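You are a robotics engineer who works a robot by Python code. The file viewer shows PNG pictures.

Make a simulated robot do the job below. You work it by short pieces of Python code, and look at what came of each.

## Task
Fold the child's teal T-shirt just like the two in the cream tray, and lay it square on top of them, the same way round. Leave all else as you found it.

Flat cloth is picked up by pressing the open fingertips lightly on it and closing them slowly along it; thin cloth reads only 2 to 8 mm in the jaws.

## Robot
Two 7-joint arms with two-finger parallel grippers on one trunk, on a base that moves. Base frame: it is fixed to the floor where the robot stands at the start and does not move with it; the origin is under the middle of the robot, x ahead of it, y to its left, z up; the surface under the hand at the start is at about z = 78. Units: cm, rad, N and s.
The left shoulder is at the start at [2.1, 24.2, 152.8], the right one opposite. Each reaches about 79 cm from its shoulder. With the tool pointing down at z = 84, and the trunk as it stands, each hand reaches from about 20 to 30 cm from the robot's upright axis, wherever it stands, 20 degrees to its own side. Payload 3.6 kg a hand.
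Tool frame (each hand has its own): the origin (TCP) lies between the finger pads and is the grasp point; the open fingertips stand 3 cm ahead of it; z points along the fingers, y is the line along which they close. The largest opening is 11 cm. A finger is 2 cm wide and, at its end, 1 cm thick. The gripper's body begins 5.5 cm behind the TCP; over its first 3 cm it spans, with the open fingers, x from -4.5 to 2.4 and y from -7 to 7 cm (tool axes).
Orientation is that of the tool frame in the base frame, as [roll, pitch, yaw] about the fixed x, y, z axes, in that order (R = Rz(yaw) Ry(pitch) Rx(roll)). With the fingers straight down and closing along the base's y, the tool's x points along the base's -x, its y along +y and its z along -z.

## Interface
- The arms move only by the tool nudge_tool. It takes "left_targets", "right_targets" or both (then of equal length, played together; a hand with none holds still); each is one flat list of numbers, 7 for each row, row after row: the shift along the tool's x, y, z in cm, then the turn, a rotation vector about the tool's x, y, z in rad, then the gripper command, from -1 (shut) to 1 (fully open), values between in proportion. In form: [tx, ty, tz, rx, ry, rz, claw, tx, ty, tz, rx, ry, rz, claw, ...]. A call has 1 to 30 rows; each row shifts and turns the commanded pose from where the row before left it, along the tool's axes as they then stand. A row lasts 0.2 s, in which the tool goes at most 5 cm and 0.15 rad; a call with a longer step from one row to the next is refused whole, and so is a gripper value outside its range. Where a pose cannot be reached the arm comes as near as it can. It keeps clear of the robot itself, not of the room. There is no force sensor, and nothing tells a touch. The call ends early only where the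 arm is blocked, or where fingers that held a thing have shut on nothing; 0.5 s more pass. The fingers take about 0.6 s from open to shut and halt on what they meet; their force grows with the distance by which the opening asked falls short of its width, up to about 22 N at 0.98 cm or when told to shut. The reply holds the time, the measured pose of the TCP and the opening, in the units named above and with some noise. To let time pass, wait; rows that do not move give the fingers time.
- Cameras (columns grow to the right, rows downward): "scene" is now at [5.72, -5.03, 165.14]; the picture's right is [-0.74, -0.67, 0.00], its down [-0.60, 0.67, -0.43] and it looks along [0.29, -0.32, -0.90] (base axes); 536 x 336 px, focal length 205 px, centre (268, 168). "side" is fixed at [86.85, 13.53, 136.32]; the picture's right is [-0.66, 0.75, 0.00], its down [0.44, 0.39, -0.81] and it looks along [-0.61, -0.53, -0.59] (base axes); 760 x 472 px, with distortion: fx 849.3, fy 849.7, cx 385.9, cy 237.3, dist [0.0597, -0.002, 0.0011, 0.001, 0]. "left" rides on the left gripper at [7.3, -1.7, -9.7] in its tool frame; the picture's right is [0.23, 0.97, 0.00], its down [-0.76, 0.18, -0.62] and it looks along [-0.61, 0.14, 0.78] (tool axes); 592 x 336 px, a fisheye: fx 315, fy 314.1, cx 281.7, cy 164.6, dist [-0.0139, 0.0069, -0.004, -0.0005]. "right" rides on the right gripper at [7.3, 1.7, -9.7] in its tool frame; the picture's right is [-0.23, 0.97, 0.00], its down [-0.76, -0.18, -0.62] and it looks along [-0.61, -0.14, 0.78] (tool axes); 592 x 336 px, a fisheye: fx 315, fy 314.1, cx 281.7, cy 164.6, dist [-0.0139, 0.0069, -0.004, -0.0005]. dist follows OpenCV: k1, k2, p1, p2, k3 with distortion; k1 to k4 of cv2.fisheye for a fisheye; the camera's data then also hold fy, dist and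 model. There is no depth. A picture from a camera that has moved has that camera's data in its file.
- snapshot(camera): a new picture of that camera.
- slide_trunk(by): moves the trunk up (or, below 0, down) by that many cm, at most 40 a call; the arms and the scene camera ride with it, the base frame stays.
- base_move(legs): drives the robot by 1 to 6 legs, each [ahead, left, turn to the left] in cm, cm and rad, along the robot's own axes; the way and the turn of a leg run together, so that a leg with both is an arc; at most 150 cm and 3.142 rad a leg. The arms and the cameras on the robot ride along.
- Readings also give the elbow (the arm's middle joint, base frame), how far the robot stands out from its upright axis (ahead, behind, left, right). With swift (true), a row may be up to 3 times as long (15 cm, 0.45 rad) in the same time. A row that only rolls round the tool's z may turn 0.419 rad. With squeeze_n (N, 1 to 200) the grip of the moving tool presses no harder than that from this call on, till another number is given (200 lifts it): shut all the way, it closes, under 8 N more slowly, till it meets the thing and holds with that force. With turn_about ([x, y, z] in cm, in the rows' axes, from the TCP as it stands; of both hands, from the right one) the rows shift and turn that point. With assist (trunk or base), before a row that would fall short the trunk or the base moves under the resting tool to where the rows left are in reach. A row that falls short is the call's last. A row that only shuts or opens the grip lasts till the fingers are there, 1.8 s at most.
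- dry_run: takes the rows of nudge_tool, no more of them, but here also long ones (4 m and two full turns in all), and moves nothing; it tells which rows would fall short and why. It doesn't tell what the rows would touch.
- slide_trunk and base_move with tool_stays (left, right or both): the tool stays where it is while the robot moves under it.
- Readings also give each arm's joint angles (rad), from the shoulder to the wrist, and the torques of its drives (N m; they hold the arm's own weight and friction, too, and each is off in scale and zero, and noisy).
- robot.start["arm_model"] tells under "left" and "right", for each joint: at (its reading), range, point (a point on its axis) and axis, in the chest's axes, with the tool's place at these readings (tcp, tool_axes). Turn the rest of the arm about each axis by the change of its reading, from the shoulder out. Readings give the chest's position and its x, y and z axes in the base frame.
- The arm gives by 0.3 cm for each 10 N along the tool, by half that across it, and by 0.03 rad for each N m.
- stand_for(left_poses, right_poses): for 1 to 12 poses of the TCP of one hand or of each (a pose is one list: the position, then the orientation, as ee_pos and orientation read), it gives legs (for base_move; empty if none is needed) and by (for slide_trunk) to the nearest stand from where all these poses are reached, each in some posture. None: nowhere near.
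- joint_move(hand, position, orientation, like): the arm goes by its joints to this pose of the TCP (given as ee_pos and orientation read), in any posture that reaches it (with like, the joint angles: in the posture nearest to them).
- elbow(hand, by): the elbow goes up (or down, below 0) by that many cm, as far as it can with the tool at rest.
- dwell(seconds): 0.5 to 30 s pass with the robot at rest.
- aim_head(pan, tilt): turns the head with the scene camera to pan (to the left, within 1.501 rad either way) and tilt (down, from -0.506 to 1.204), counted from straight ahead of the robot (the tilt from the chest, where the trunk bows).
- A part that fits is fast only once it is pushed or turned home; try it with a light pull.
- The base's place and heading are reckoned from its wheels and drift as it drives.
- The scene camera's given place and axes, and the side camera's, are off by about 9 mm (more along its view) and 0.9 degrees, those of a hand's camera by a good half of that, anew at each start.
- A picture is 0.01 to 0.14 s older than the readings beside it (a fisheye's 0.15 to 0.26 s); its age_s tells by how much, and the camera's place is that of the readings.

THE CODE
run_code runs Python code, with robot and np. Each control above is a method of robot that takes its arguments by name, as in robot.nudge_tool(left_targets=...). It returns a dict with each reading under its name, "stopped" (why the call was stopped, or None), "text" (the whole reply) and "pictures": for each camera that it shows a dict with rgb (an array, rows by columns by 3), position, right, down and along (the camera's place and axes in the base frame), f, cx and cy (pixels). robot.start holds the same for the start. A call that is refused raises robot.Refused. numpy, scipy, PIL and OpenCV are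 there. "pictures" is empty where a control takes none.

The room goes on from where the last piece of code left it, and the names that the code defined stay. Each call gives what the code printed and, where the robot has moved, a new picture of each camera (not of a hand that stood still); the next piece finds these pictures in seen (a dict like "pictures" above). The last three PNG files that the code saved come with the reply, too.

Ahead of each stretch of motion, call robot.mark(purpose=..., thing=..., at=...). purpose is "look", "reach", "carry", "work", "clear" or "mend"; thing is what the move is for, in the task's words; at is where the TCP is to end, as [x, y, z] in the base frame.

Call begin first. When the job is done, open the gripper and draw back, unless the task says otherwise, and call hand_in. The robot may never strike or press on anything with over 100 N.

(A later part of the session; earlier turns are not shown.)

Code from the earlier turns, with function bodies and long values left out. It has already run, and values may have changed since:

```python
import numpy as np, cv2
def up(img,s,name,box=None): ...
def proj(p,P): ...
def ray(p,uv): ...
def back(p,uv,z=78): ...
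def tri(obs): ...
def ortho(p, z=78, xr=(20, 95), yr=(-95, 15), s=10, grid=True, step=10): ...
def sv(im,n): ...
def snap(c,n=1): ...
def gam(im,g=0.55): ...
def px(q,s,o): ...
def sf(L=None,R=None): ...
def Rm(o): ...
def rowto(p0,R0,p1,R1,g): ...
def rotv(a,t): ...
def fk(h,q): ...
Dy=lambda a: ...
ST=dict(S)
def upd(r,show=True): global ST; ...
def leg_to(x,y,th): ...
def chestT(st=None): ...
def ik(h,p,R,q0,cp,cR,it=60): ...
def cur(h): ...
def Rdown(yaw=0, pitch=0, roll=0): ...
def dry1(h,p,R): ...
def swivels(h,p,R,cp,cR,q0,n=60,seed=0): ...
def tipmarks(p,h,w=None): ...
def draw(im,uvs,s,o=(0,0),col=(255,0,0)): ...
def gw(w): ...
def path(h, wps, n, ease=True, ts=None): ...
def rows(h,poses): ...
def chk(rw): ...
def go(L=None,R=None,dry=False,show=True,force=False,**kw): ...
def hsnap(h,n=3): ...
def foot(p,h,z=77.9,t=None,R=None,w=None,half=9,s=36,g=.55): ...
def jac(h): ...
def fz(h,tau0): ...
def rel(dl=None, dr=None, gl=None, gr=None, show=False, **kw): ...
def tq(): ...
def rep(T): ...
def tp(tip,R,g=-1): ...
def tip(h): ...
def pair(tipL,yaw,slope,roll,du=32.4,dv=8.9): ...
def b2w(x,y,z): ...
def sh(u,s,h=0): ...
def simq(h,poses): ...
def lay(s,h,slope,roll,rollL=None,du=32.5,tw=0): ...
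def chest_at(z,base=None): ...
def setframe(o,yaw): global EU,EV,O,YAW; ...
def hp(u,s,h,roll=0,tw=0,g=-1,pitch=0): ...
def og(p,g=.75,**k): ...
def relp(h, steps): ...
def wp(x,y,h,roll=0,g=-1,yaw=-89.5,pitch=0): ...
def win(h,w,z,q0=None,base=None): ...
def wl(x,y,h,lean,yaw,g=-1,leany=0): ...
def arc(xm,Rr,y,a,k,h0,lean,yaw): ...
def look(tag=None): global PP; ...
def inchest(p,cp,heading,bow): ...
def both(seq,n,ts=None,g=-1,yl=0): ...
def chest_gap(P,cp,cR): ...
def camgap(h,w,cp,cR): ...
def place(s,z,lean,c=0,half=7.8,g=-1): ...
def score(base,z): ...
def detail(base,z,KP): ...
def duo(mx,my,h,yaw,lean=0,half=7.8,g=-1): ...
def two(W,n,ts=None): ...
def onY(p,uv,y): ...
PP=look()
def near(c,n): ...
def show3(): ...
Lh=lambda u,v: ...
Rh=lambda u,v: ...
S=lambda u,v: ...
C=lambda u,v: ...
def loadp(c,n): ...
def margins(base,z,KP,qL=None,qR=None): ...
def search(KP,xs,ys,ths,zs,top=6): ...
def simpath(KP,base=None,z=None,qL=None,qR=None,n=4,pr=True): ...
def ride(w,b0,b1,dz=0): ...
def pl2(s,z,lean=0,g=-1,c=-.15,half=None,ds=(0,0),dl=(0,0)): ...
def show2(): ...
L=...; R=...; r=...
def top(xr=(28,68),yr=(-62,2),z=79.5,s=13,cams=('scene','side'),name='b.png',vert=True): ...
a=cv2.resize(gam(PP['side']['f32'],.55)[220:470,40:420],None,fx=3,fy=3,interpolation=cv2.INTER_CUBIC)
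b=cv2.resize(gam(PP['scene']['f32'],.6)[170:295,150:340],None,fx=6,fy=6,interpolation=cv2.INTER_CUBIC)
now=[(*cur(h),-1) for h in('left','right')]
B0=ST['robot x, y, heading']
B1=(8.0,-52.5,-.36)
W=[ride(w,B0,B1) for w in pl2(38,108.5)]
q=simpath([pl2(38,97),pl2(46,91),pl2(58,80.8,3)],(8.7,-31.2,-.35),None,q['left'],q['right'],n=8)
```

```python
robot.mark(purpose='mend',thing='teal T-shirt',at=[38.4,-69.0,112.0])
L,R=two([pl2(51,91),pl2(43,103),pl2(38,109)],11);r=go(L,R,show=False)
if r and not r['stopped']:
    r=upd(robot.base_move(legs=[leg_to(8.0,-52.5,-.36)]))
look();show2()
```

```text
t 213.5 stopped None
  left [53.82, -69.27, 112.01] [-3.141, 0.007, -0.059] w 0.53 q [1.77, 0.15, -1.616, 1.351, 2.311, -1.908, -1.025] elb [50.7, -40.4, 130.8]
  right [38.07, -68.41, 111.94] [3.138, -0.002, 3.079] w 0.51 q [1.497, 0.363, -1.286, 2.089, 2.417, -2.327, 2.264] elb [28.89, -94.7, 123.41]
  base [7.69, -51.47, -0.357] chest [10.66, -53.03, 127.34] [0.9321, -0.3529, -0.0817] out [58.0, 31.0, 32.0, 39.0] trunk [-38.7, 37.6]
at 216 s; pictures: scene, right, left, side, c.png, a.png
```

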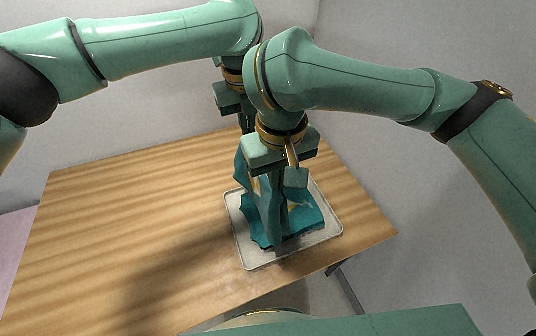

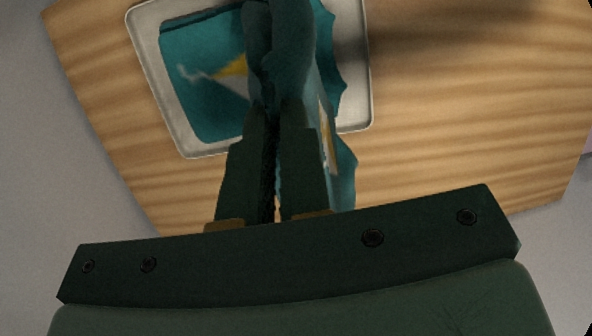

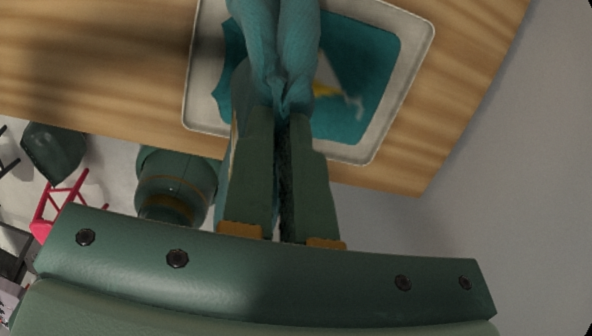

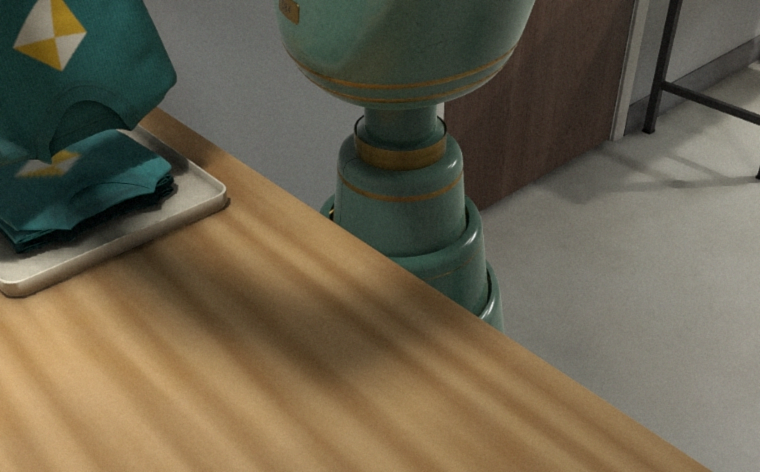

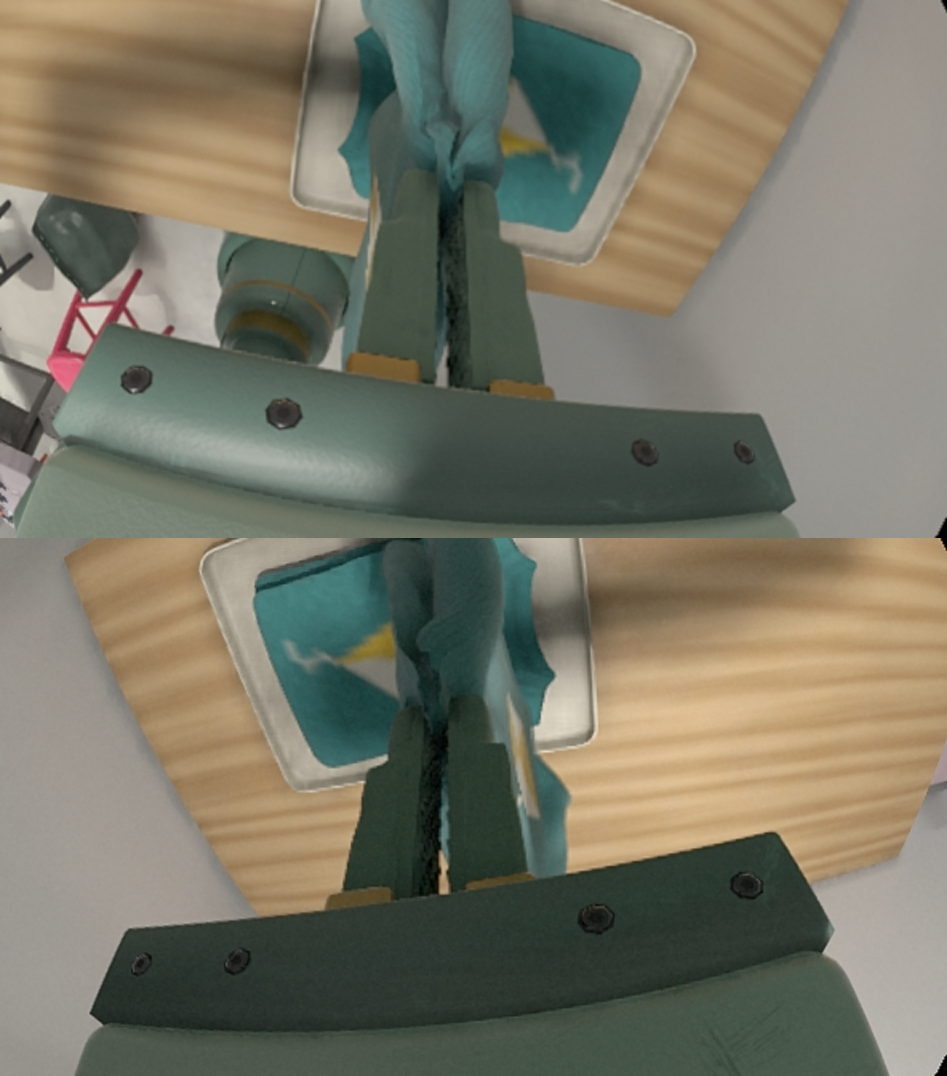

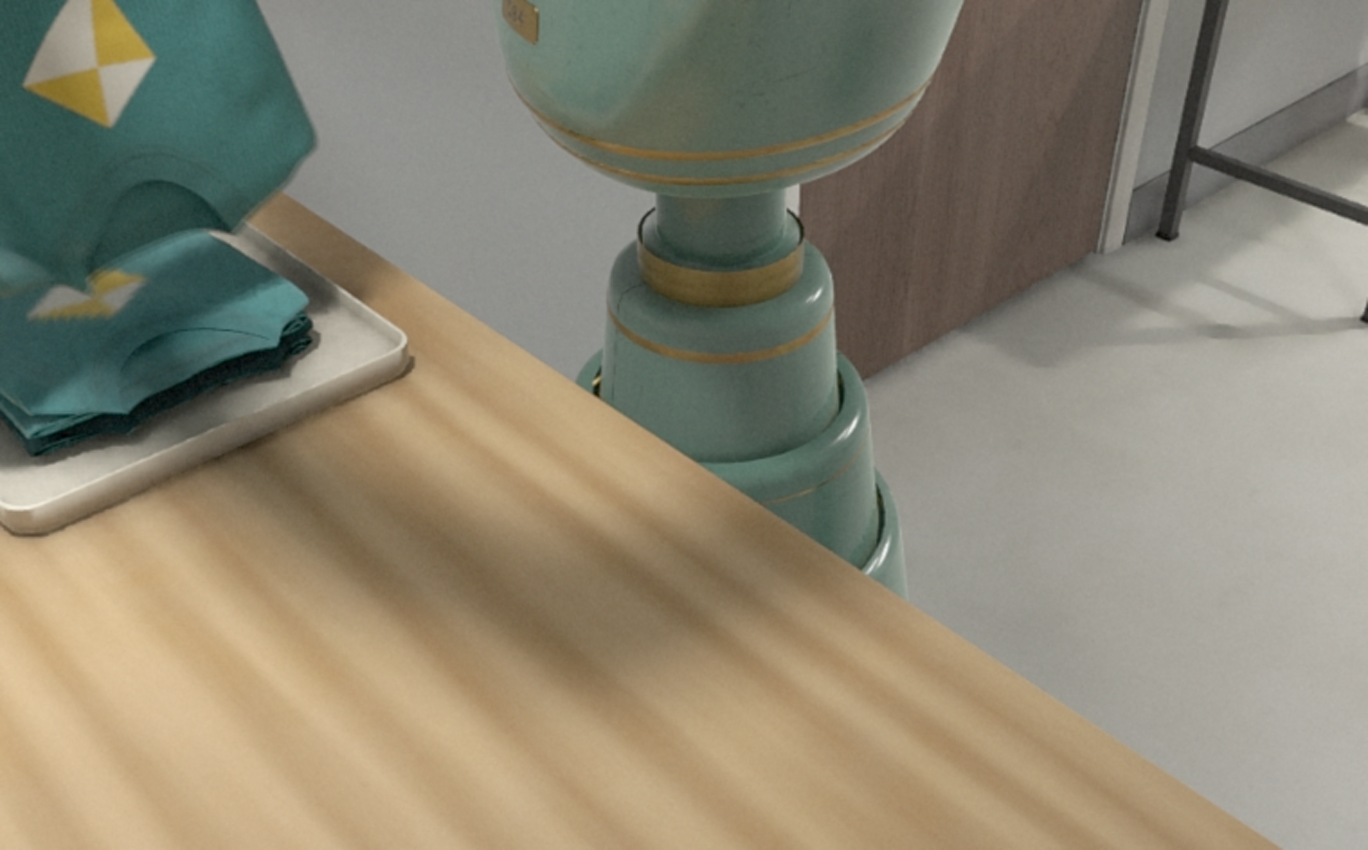

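```python
def onY(p,uv,y): d=ray(p,uv);return p['position']+d*(y-p['position'][1])/d[1]
for nm,uv in(('neckF',(49,160)),('neckN',(131,129)),('shN',(176,79))):
    print(nm,[onY(PP['side'],uv,y).round(1) for y in(-66,-68,-70)])
a=cv2.resize(gam(PP['scene']['f32'],.6)[130:280,200:360],None,fx=6,fy=6,interpolation=cv2.INTER_CUBIC)
b=cv2.resize(gam(PP['side']['f32'],.55)[0:300,0:260],None,fx=3,fy=3,interpolation=cv2.INTER_CUBIC)
sv(np.hstack([a,b]),'a.png')
```

```text
neckF [array([ 51.4, -66. ,  88.6]), array([ 50.5, -68. ,  87.4]), array([ 49.6, -70. ,  86.3])]
neckN [array([ 41.1, -66. ,  88.2]), array([ 39.9, -68. ,  87. ]), array([ 38.8, -70. ,  85.8])]
shN [array([ 34. , -66. ,  91.9]), array([ 32.7, -68. ,  90.8]), array([ 31.4, -70. ,  89.7])]
at 216 s; pictures: a.png
```

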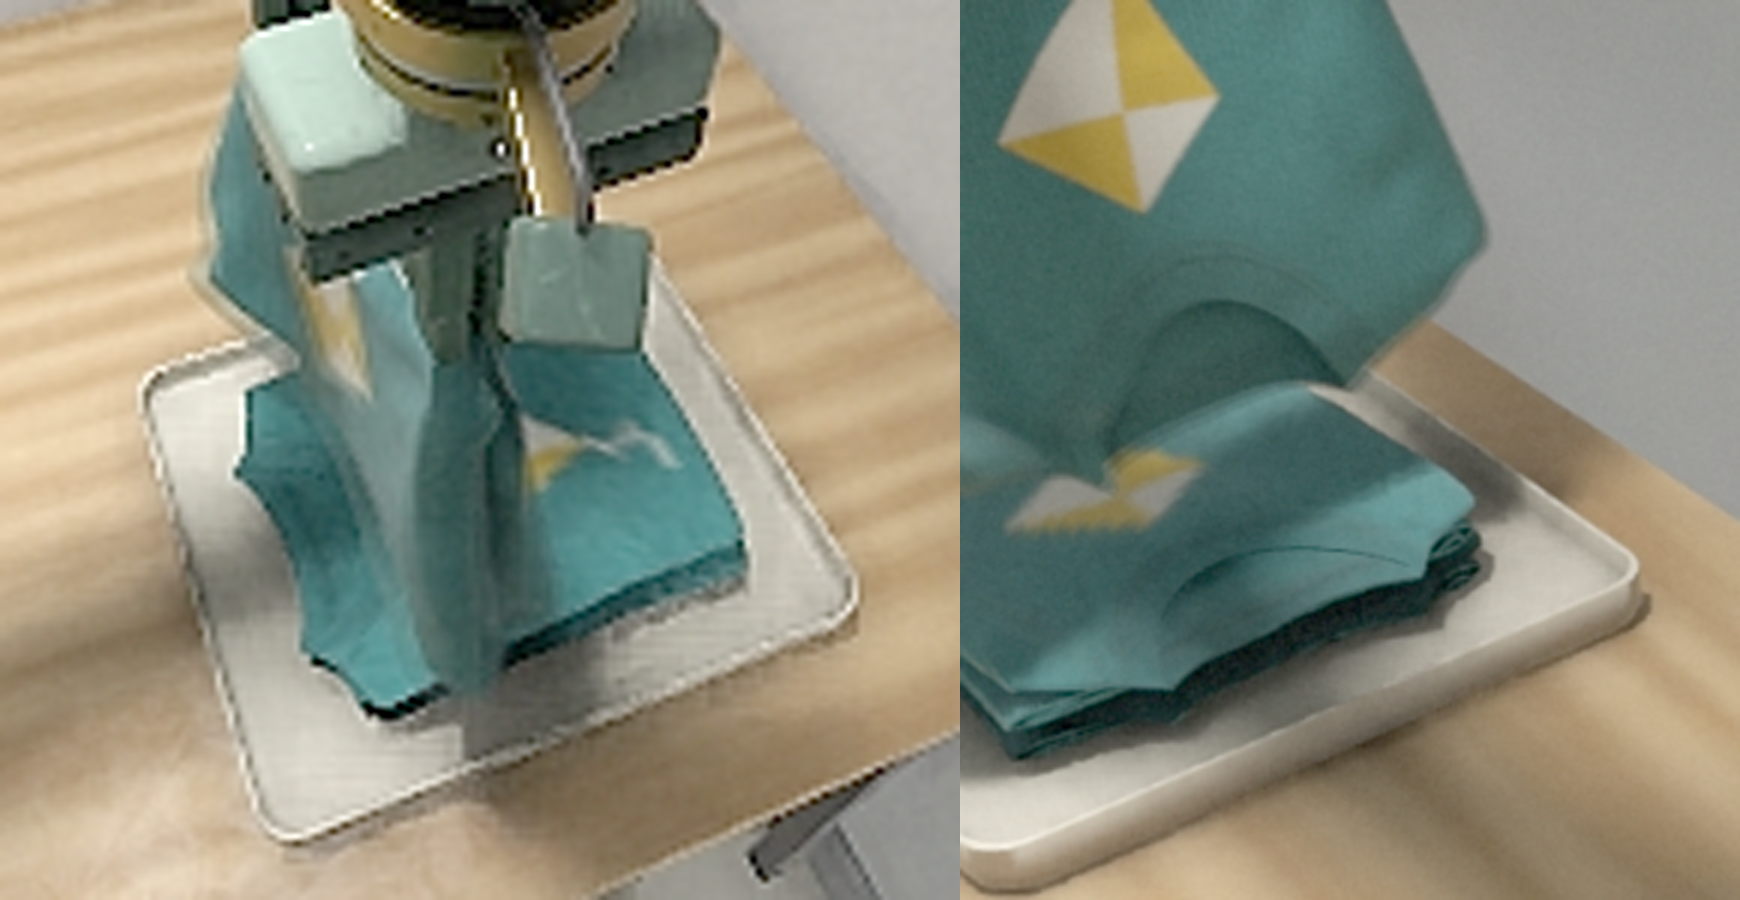

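```python
robot.mark(purpose='mend',thing='teal T-shirt',at=[float(x) for x in pl2(57.5,80.8,3)[1][0]])
L,R=two([pl2(17.3,104.4),pl2(22.5,101.6),pl2(29.5,98),pl2(38,93.8)],12);r=go(L,R)
look();show2()
```

```text
t 218.8 stopped None
  left [54.96, -47.93, 96.77] [3.14, -0.002, -0.049] w 0.51 q [1.443, 0.805, -1.679, 1.908, 1.836, -1.644, -1.203] elb [49.91, -20.02, 122.01]
  right [39.29, -47.11, 96.81] [3.14, 0.0, 3.093] w 0.51 q [1.059, -0.274, -1.468, 1.539, 1.784, -2.244, 2.208] elb [30.71, -74.4, 111.1]
  base [7.69, -51.47, -0.357] chest [10.67, -52.95, 127.35] [0.9321, -0.3528, -0.0814] out [52.0, 31.0, 51.0, 31.0] trunk [-38.7, 37.6]
at 220 s; pictures: scene, right, left, side, c.png, a.png
```

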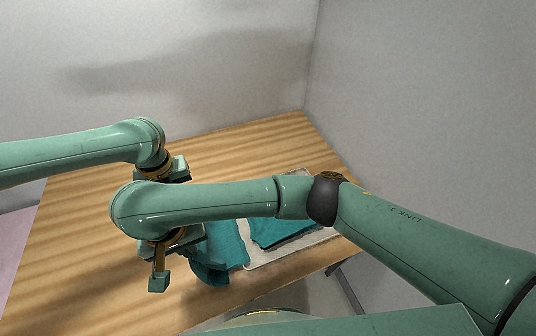

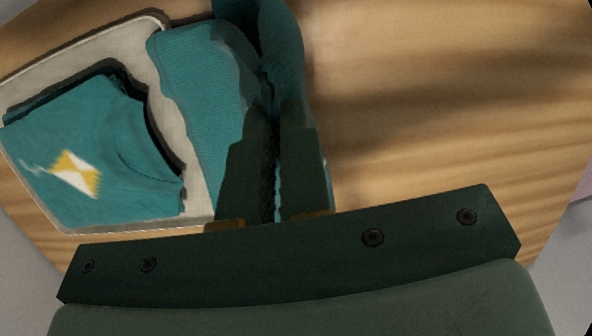

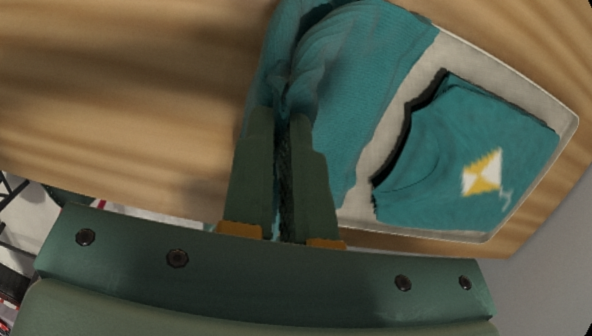

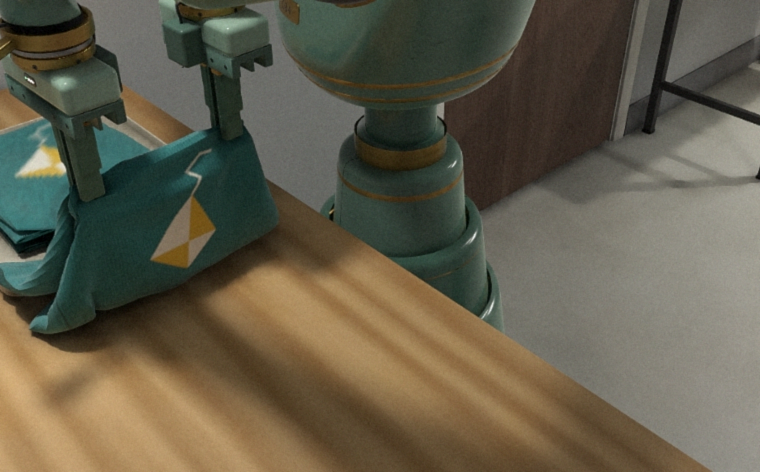

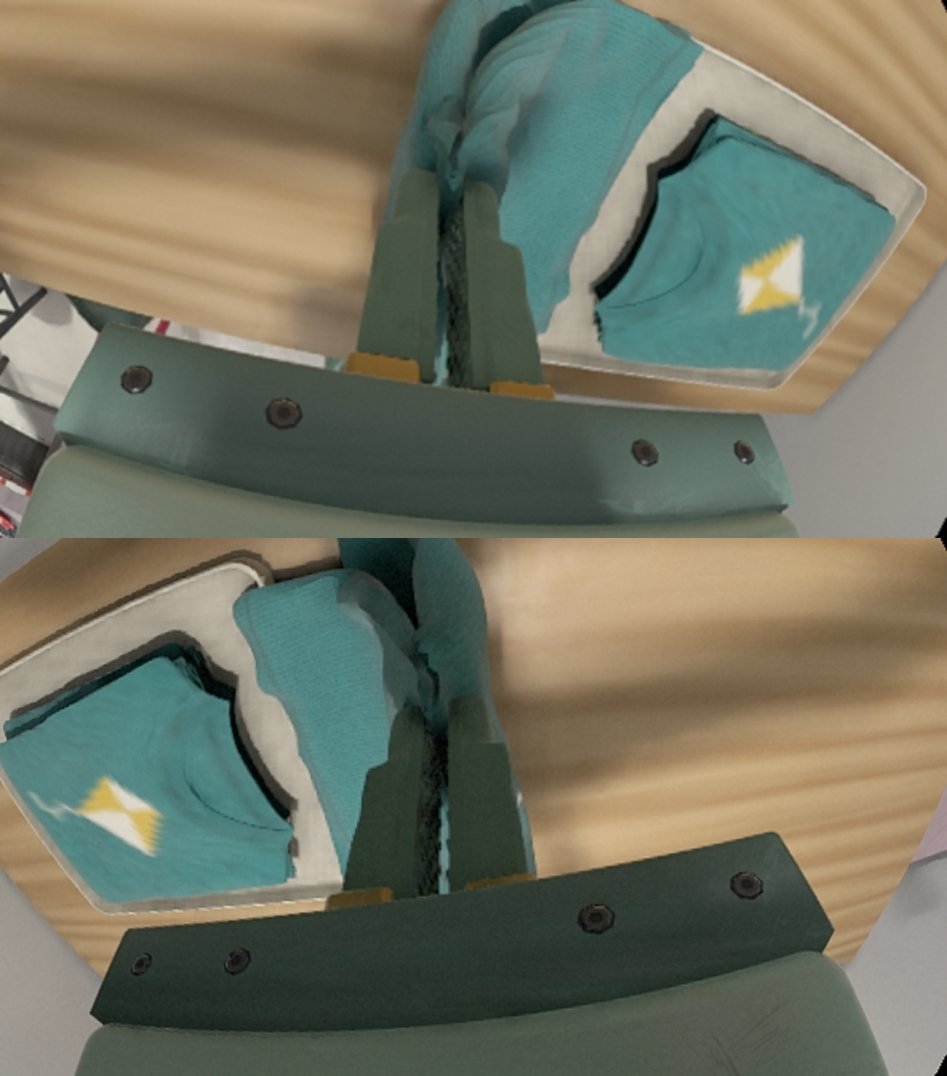

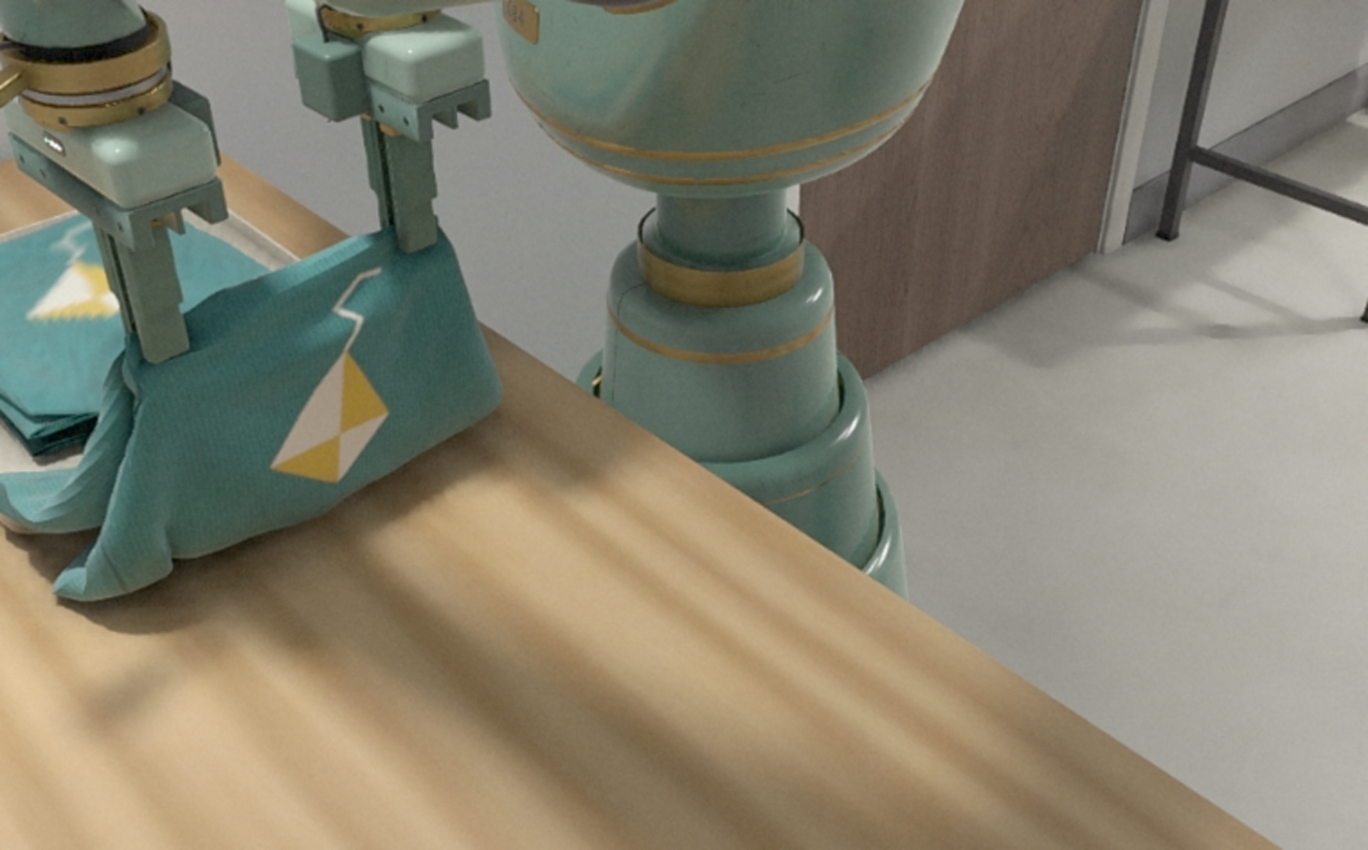

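```python
r=upd(robot.base_move(legs=[leg_to(8.7,-31.8,-.35)],tool_stays='both'))
if not r['stopped']:
    L,R=two([pl2(47,88),pl2(56.5,80.9,3)],9);r=go(L,R)
look();show2();top(s=18)
```

```text
t 224.0 stopped None
  left [54.85, -48.4, 96.77] [3.138, 0.002, -0.051] w 0.51 q [1.45, 0.173, -1.651, 1.347, 1.918, -1.696, -1.124] elb [51.4, -20.0, 120.69]
  right [39.18, -47.65, 96.74] [3.142, 0.003, 3.089] w 0.51 q [1.044, 0.335, -1.337, 2.014, 1.868, -2.274, 2.063] elb [26.11, -73.0, 110.39]
  base [8.77, -32.51, -0.36] chest [11.68, -33.68, 127.35] [0.9341, -0.3475, -0.0816] out [58.0, 31.0, 33.0, 38.0] trunk [-38.7, 37.6]
t 226.7 stopped None
  left [55.86, -29.73, 83.96] [-3.087, 0.002, -0.051] w 0.53 q [1.194, 0.63, -1.721, 1.611, 1.571, -1.468, -1.318] elb [49.9, -5.0, 114.9]
  right [40.13, -29.01, 83.91] [3.089, 0.004, 3.093] w 0.51 q [0.756, -0.199, -1.471, 1.353, 1.281, -1.904, 1.787] elb [25.89, -55.2, 104.0]
  base [8.77, -32.52, -0.36] chest [11.63, -33.72, 127.36] [0.9341, -0.3476, -0.0814] out [52.0, 31.0, 47.0, 30.0] trunk [-38.7, 37.6]
at 227 s; pictures: scene, right, left, side, c.png, a.png, b.png
```

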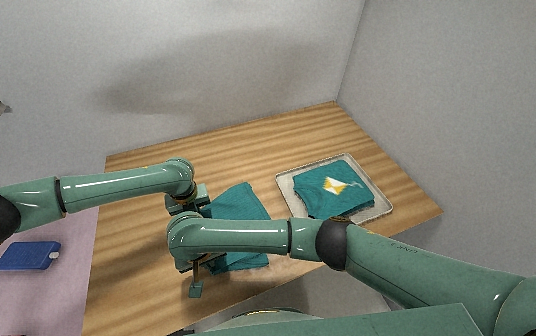

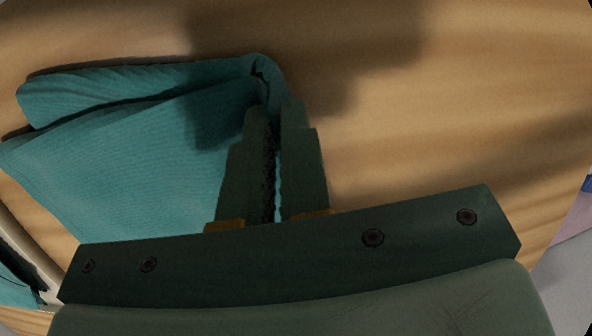

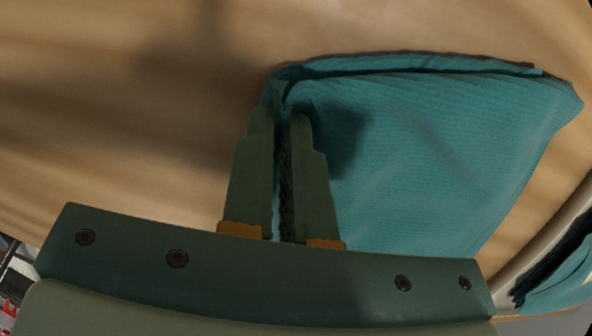

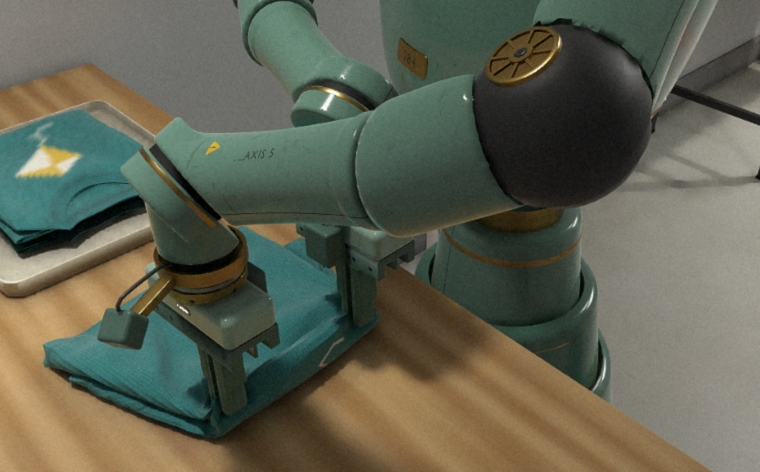

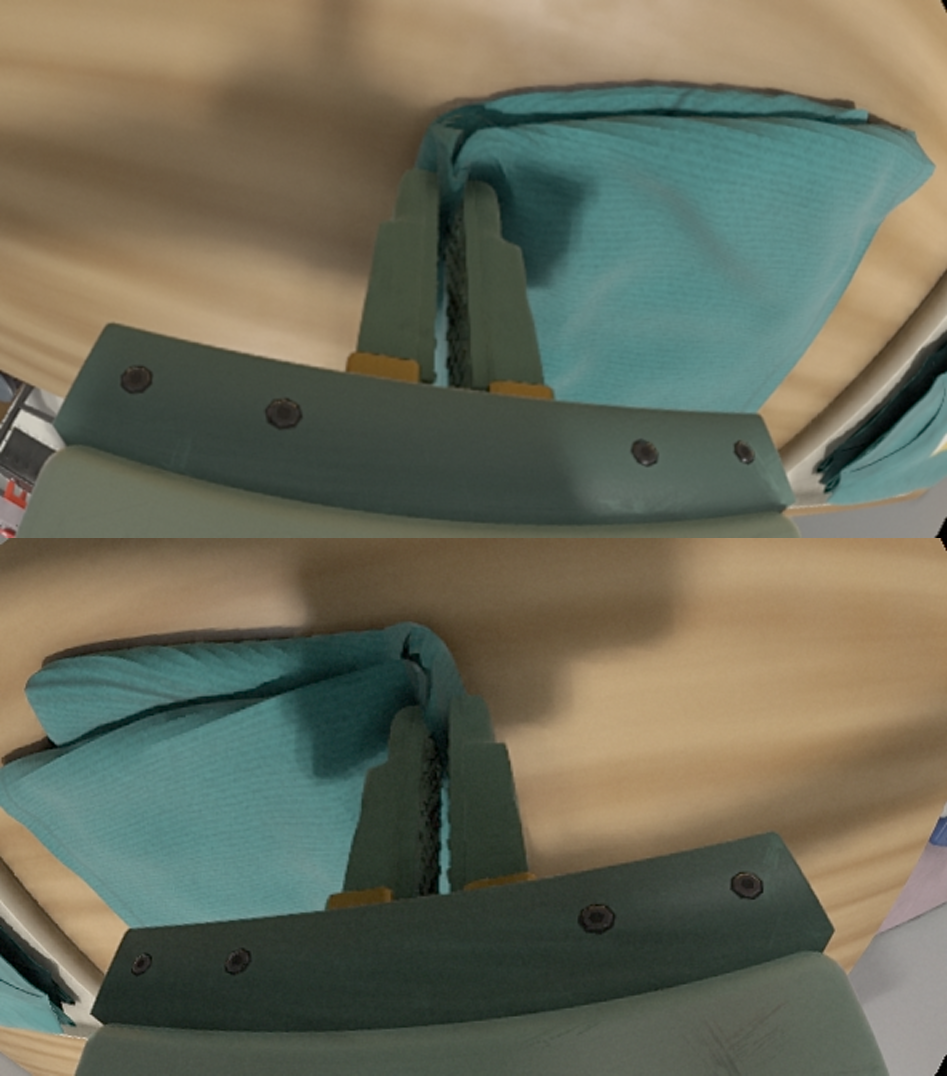

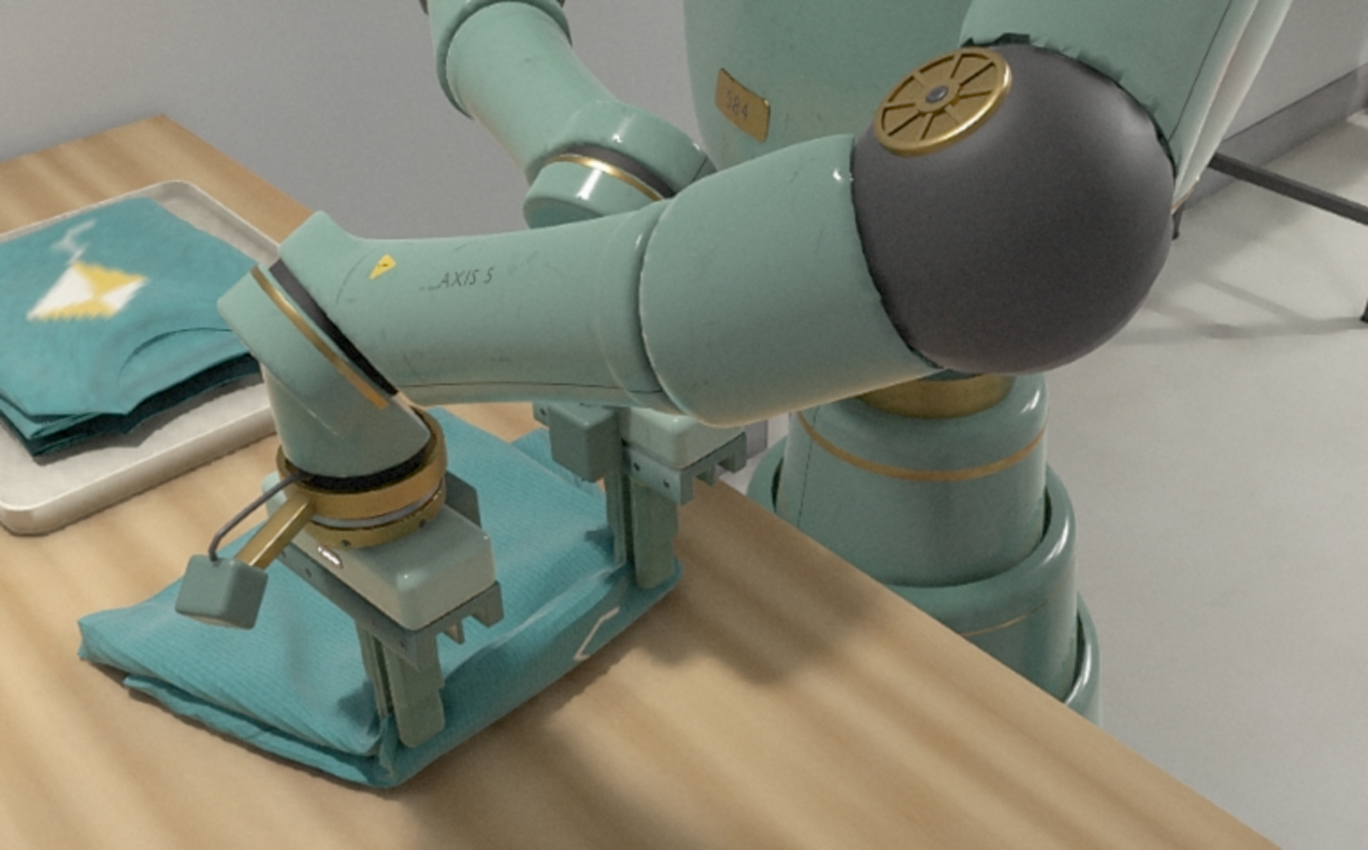

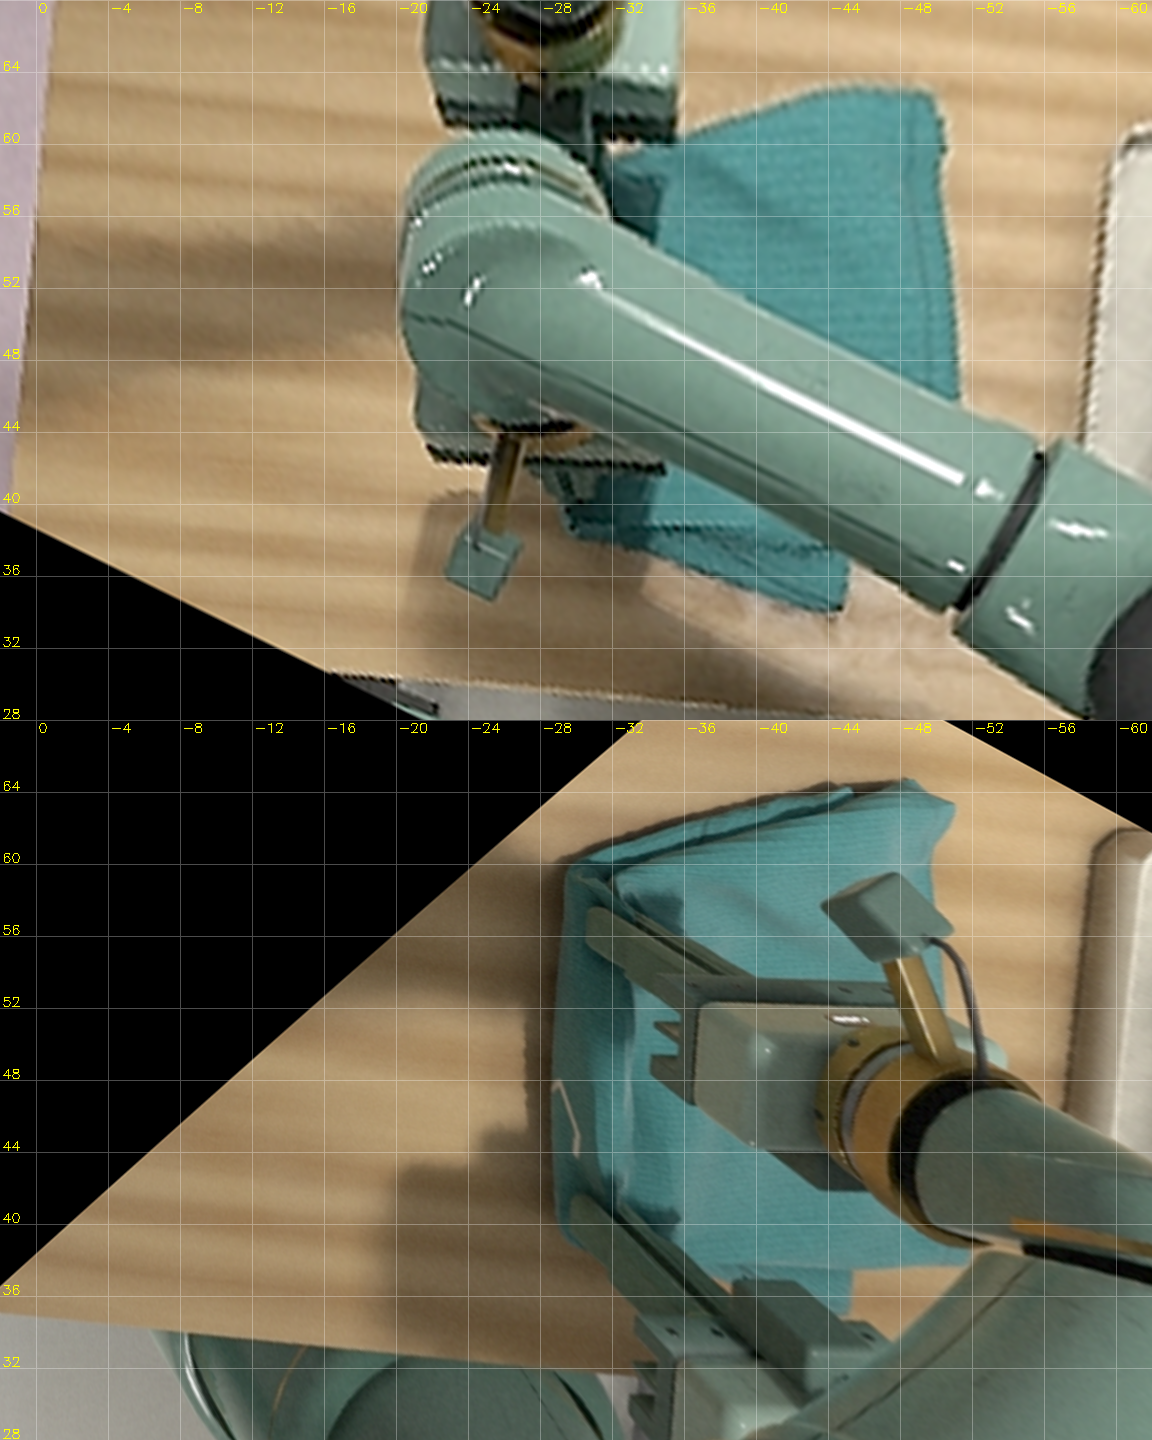

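```python
robot.mark(purpose='mend',thing='teal T-shirt',at=[41.0,-52.0,90.0])
H=7.85
L,R=two([pl2(53.2,80.9,3)],4)
o=gw(3.4)
W=[pl2(53.2,81.0,3,gw(2)),pl2(53.2,81.4,3,o),pl2(52.5,85.5,2,o),pl2(46,88.5,0,o,c=.8,half=8.2),pl2(35,87.5,0,o,c=2.2,half=8.3)]
r=go(L,R,show=False)
L,R=two(W,12,ts=[1.3,2.3,4.3,7.5,12]);r=go(L,R)
look();show2();top(s=18,cams=('scene','side'))
```

```text
t 231.1 stopped None
  left [57.67, -51.19, 90.52] [-3.138, 0.004, -0.049] w 3.42 q [1.309, -0.003, -1.6, 0.935, 1.791, -1.614, -1.377] elb [48.28, -24.8, 116.69]
  right [40.98, -50.29, 90.59] [-3.14, 0.003, 3.095] w 3.41 q [0.874, 0.363, -1.265, 1.864, 1.62, -2.159, 1.766] elb [22.79, -72.69, 106.7]
  base [8.77, -32.52, -0.36] chest [11.66, -33.67, 127.36] [0.9341, -0.3475, -0.0812] out [62.0, 31.0, 30.0, 39.0] trunk [-38.7, 37.6]
at 231 s; pictures: scene, right, left, side, c.png, a.png, b.png
```

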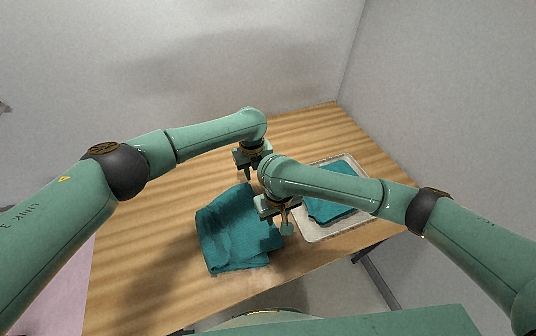

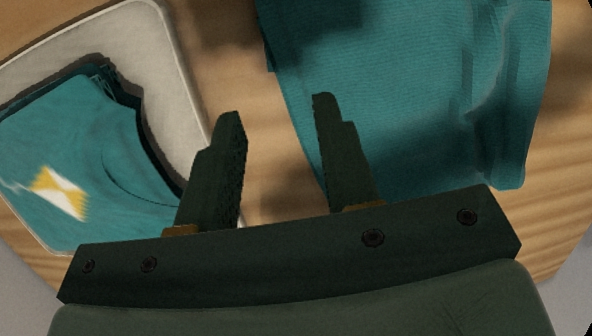

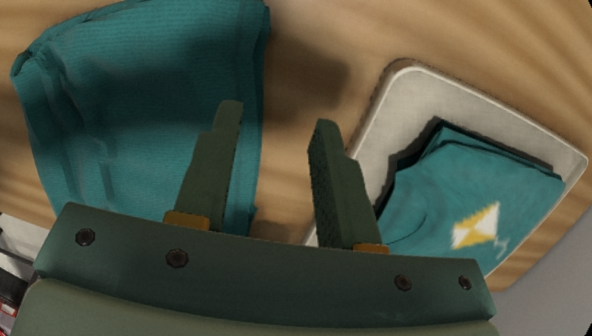

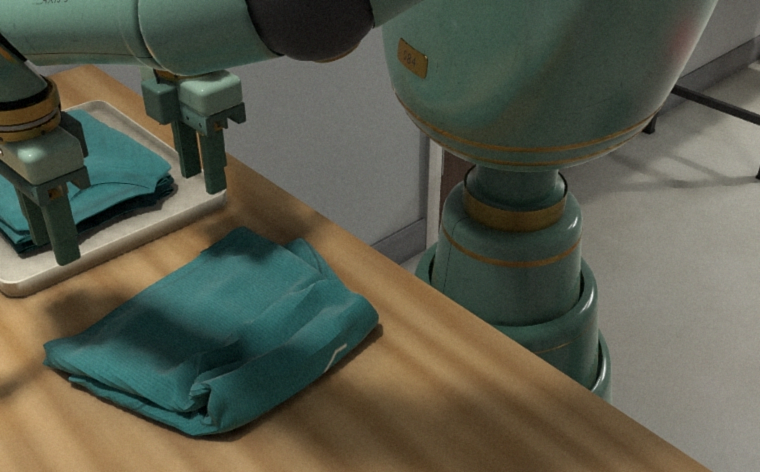

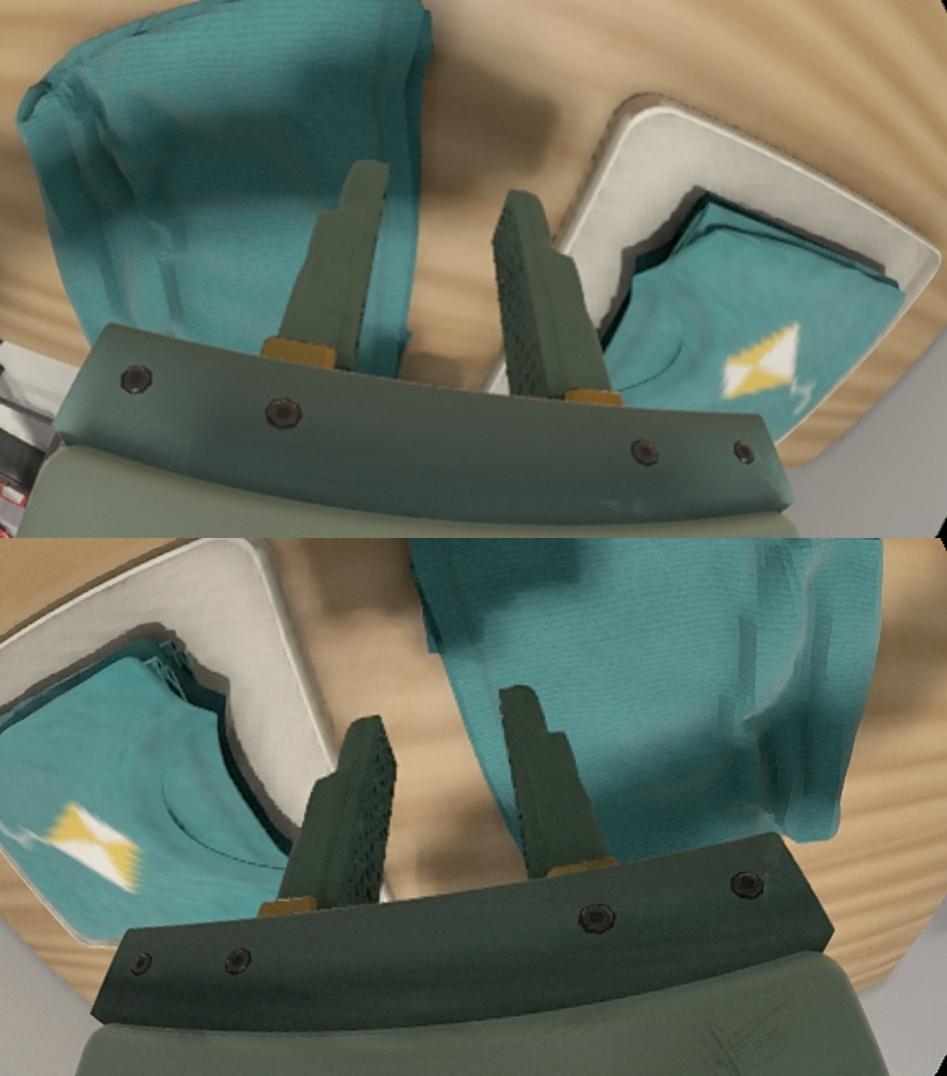

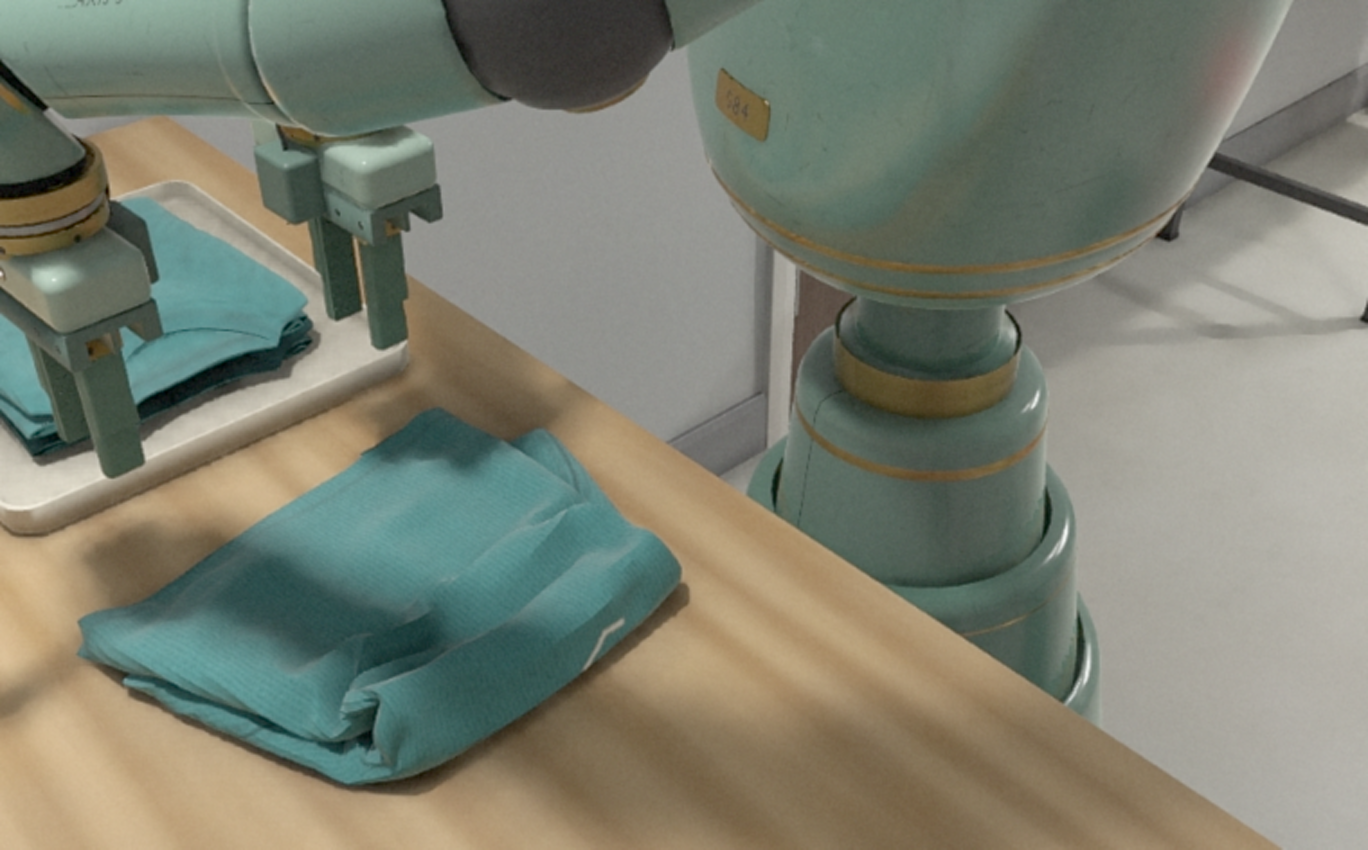

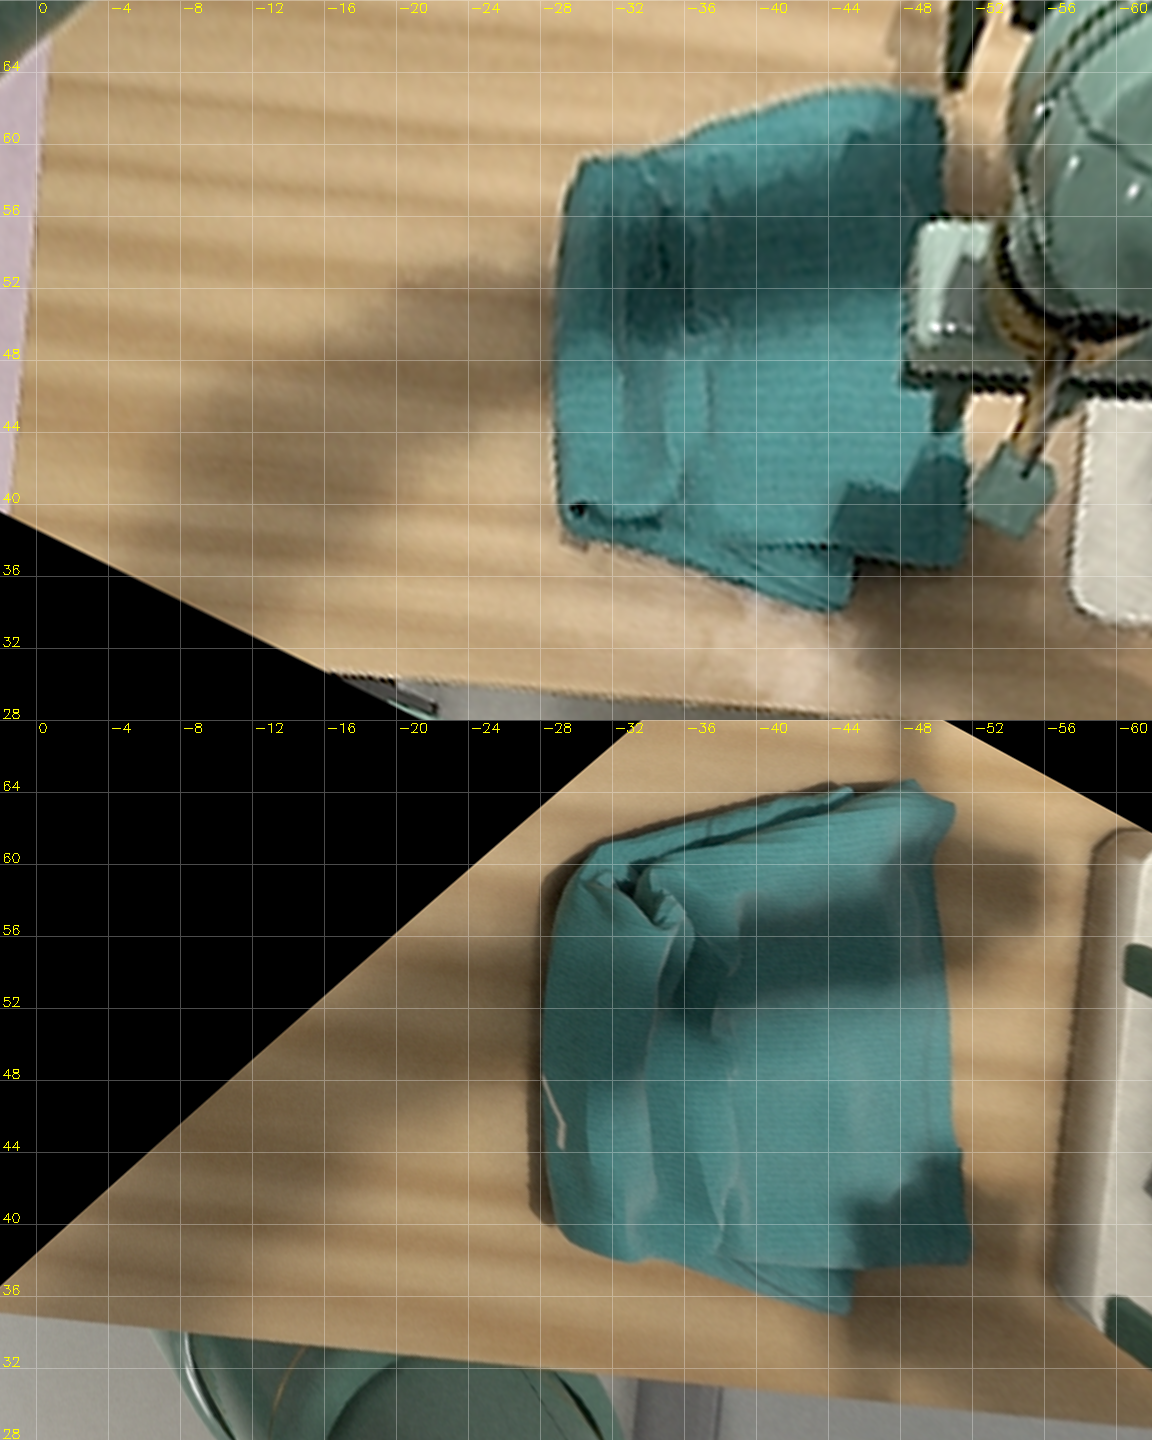

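```python
def fp(h,x,y,w,yaw,z=78.8,cam=None,half=10,s=36):
    wv=wl(x,y,z-78,0,yaw);return foot(PP[cam or h],h,z=z,t=wv[0],R=wv[1],w=w,half=half,s=s)
sv(np.vstack([np.hstack([fp('left',58.5,-49.0,3.4,180+5),fp('right',41,-50.3,3.4,2)]),np.hstack([fp('left',58.5,-49.0,3.4,180+5,cam='right'),fp('right',41,-50.3,3.4,2,cam='left')])]),'a.png')
```

```text
at 231 s; pictures: a.png
```

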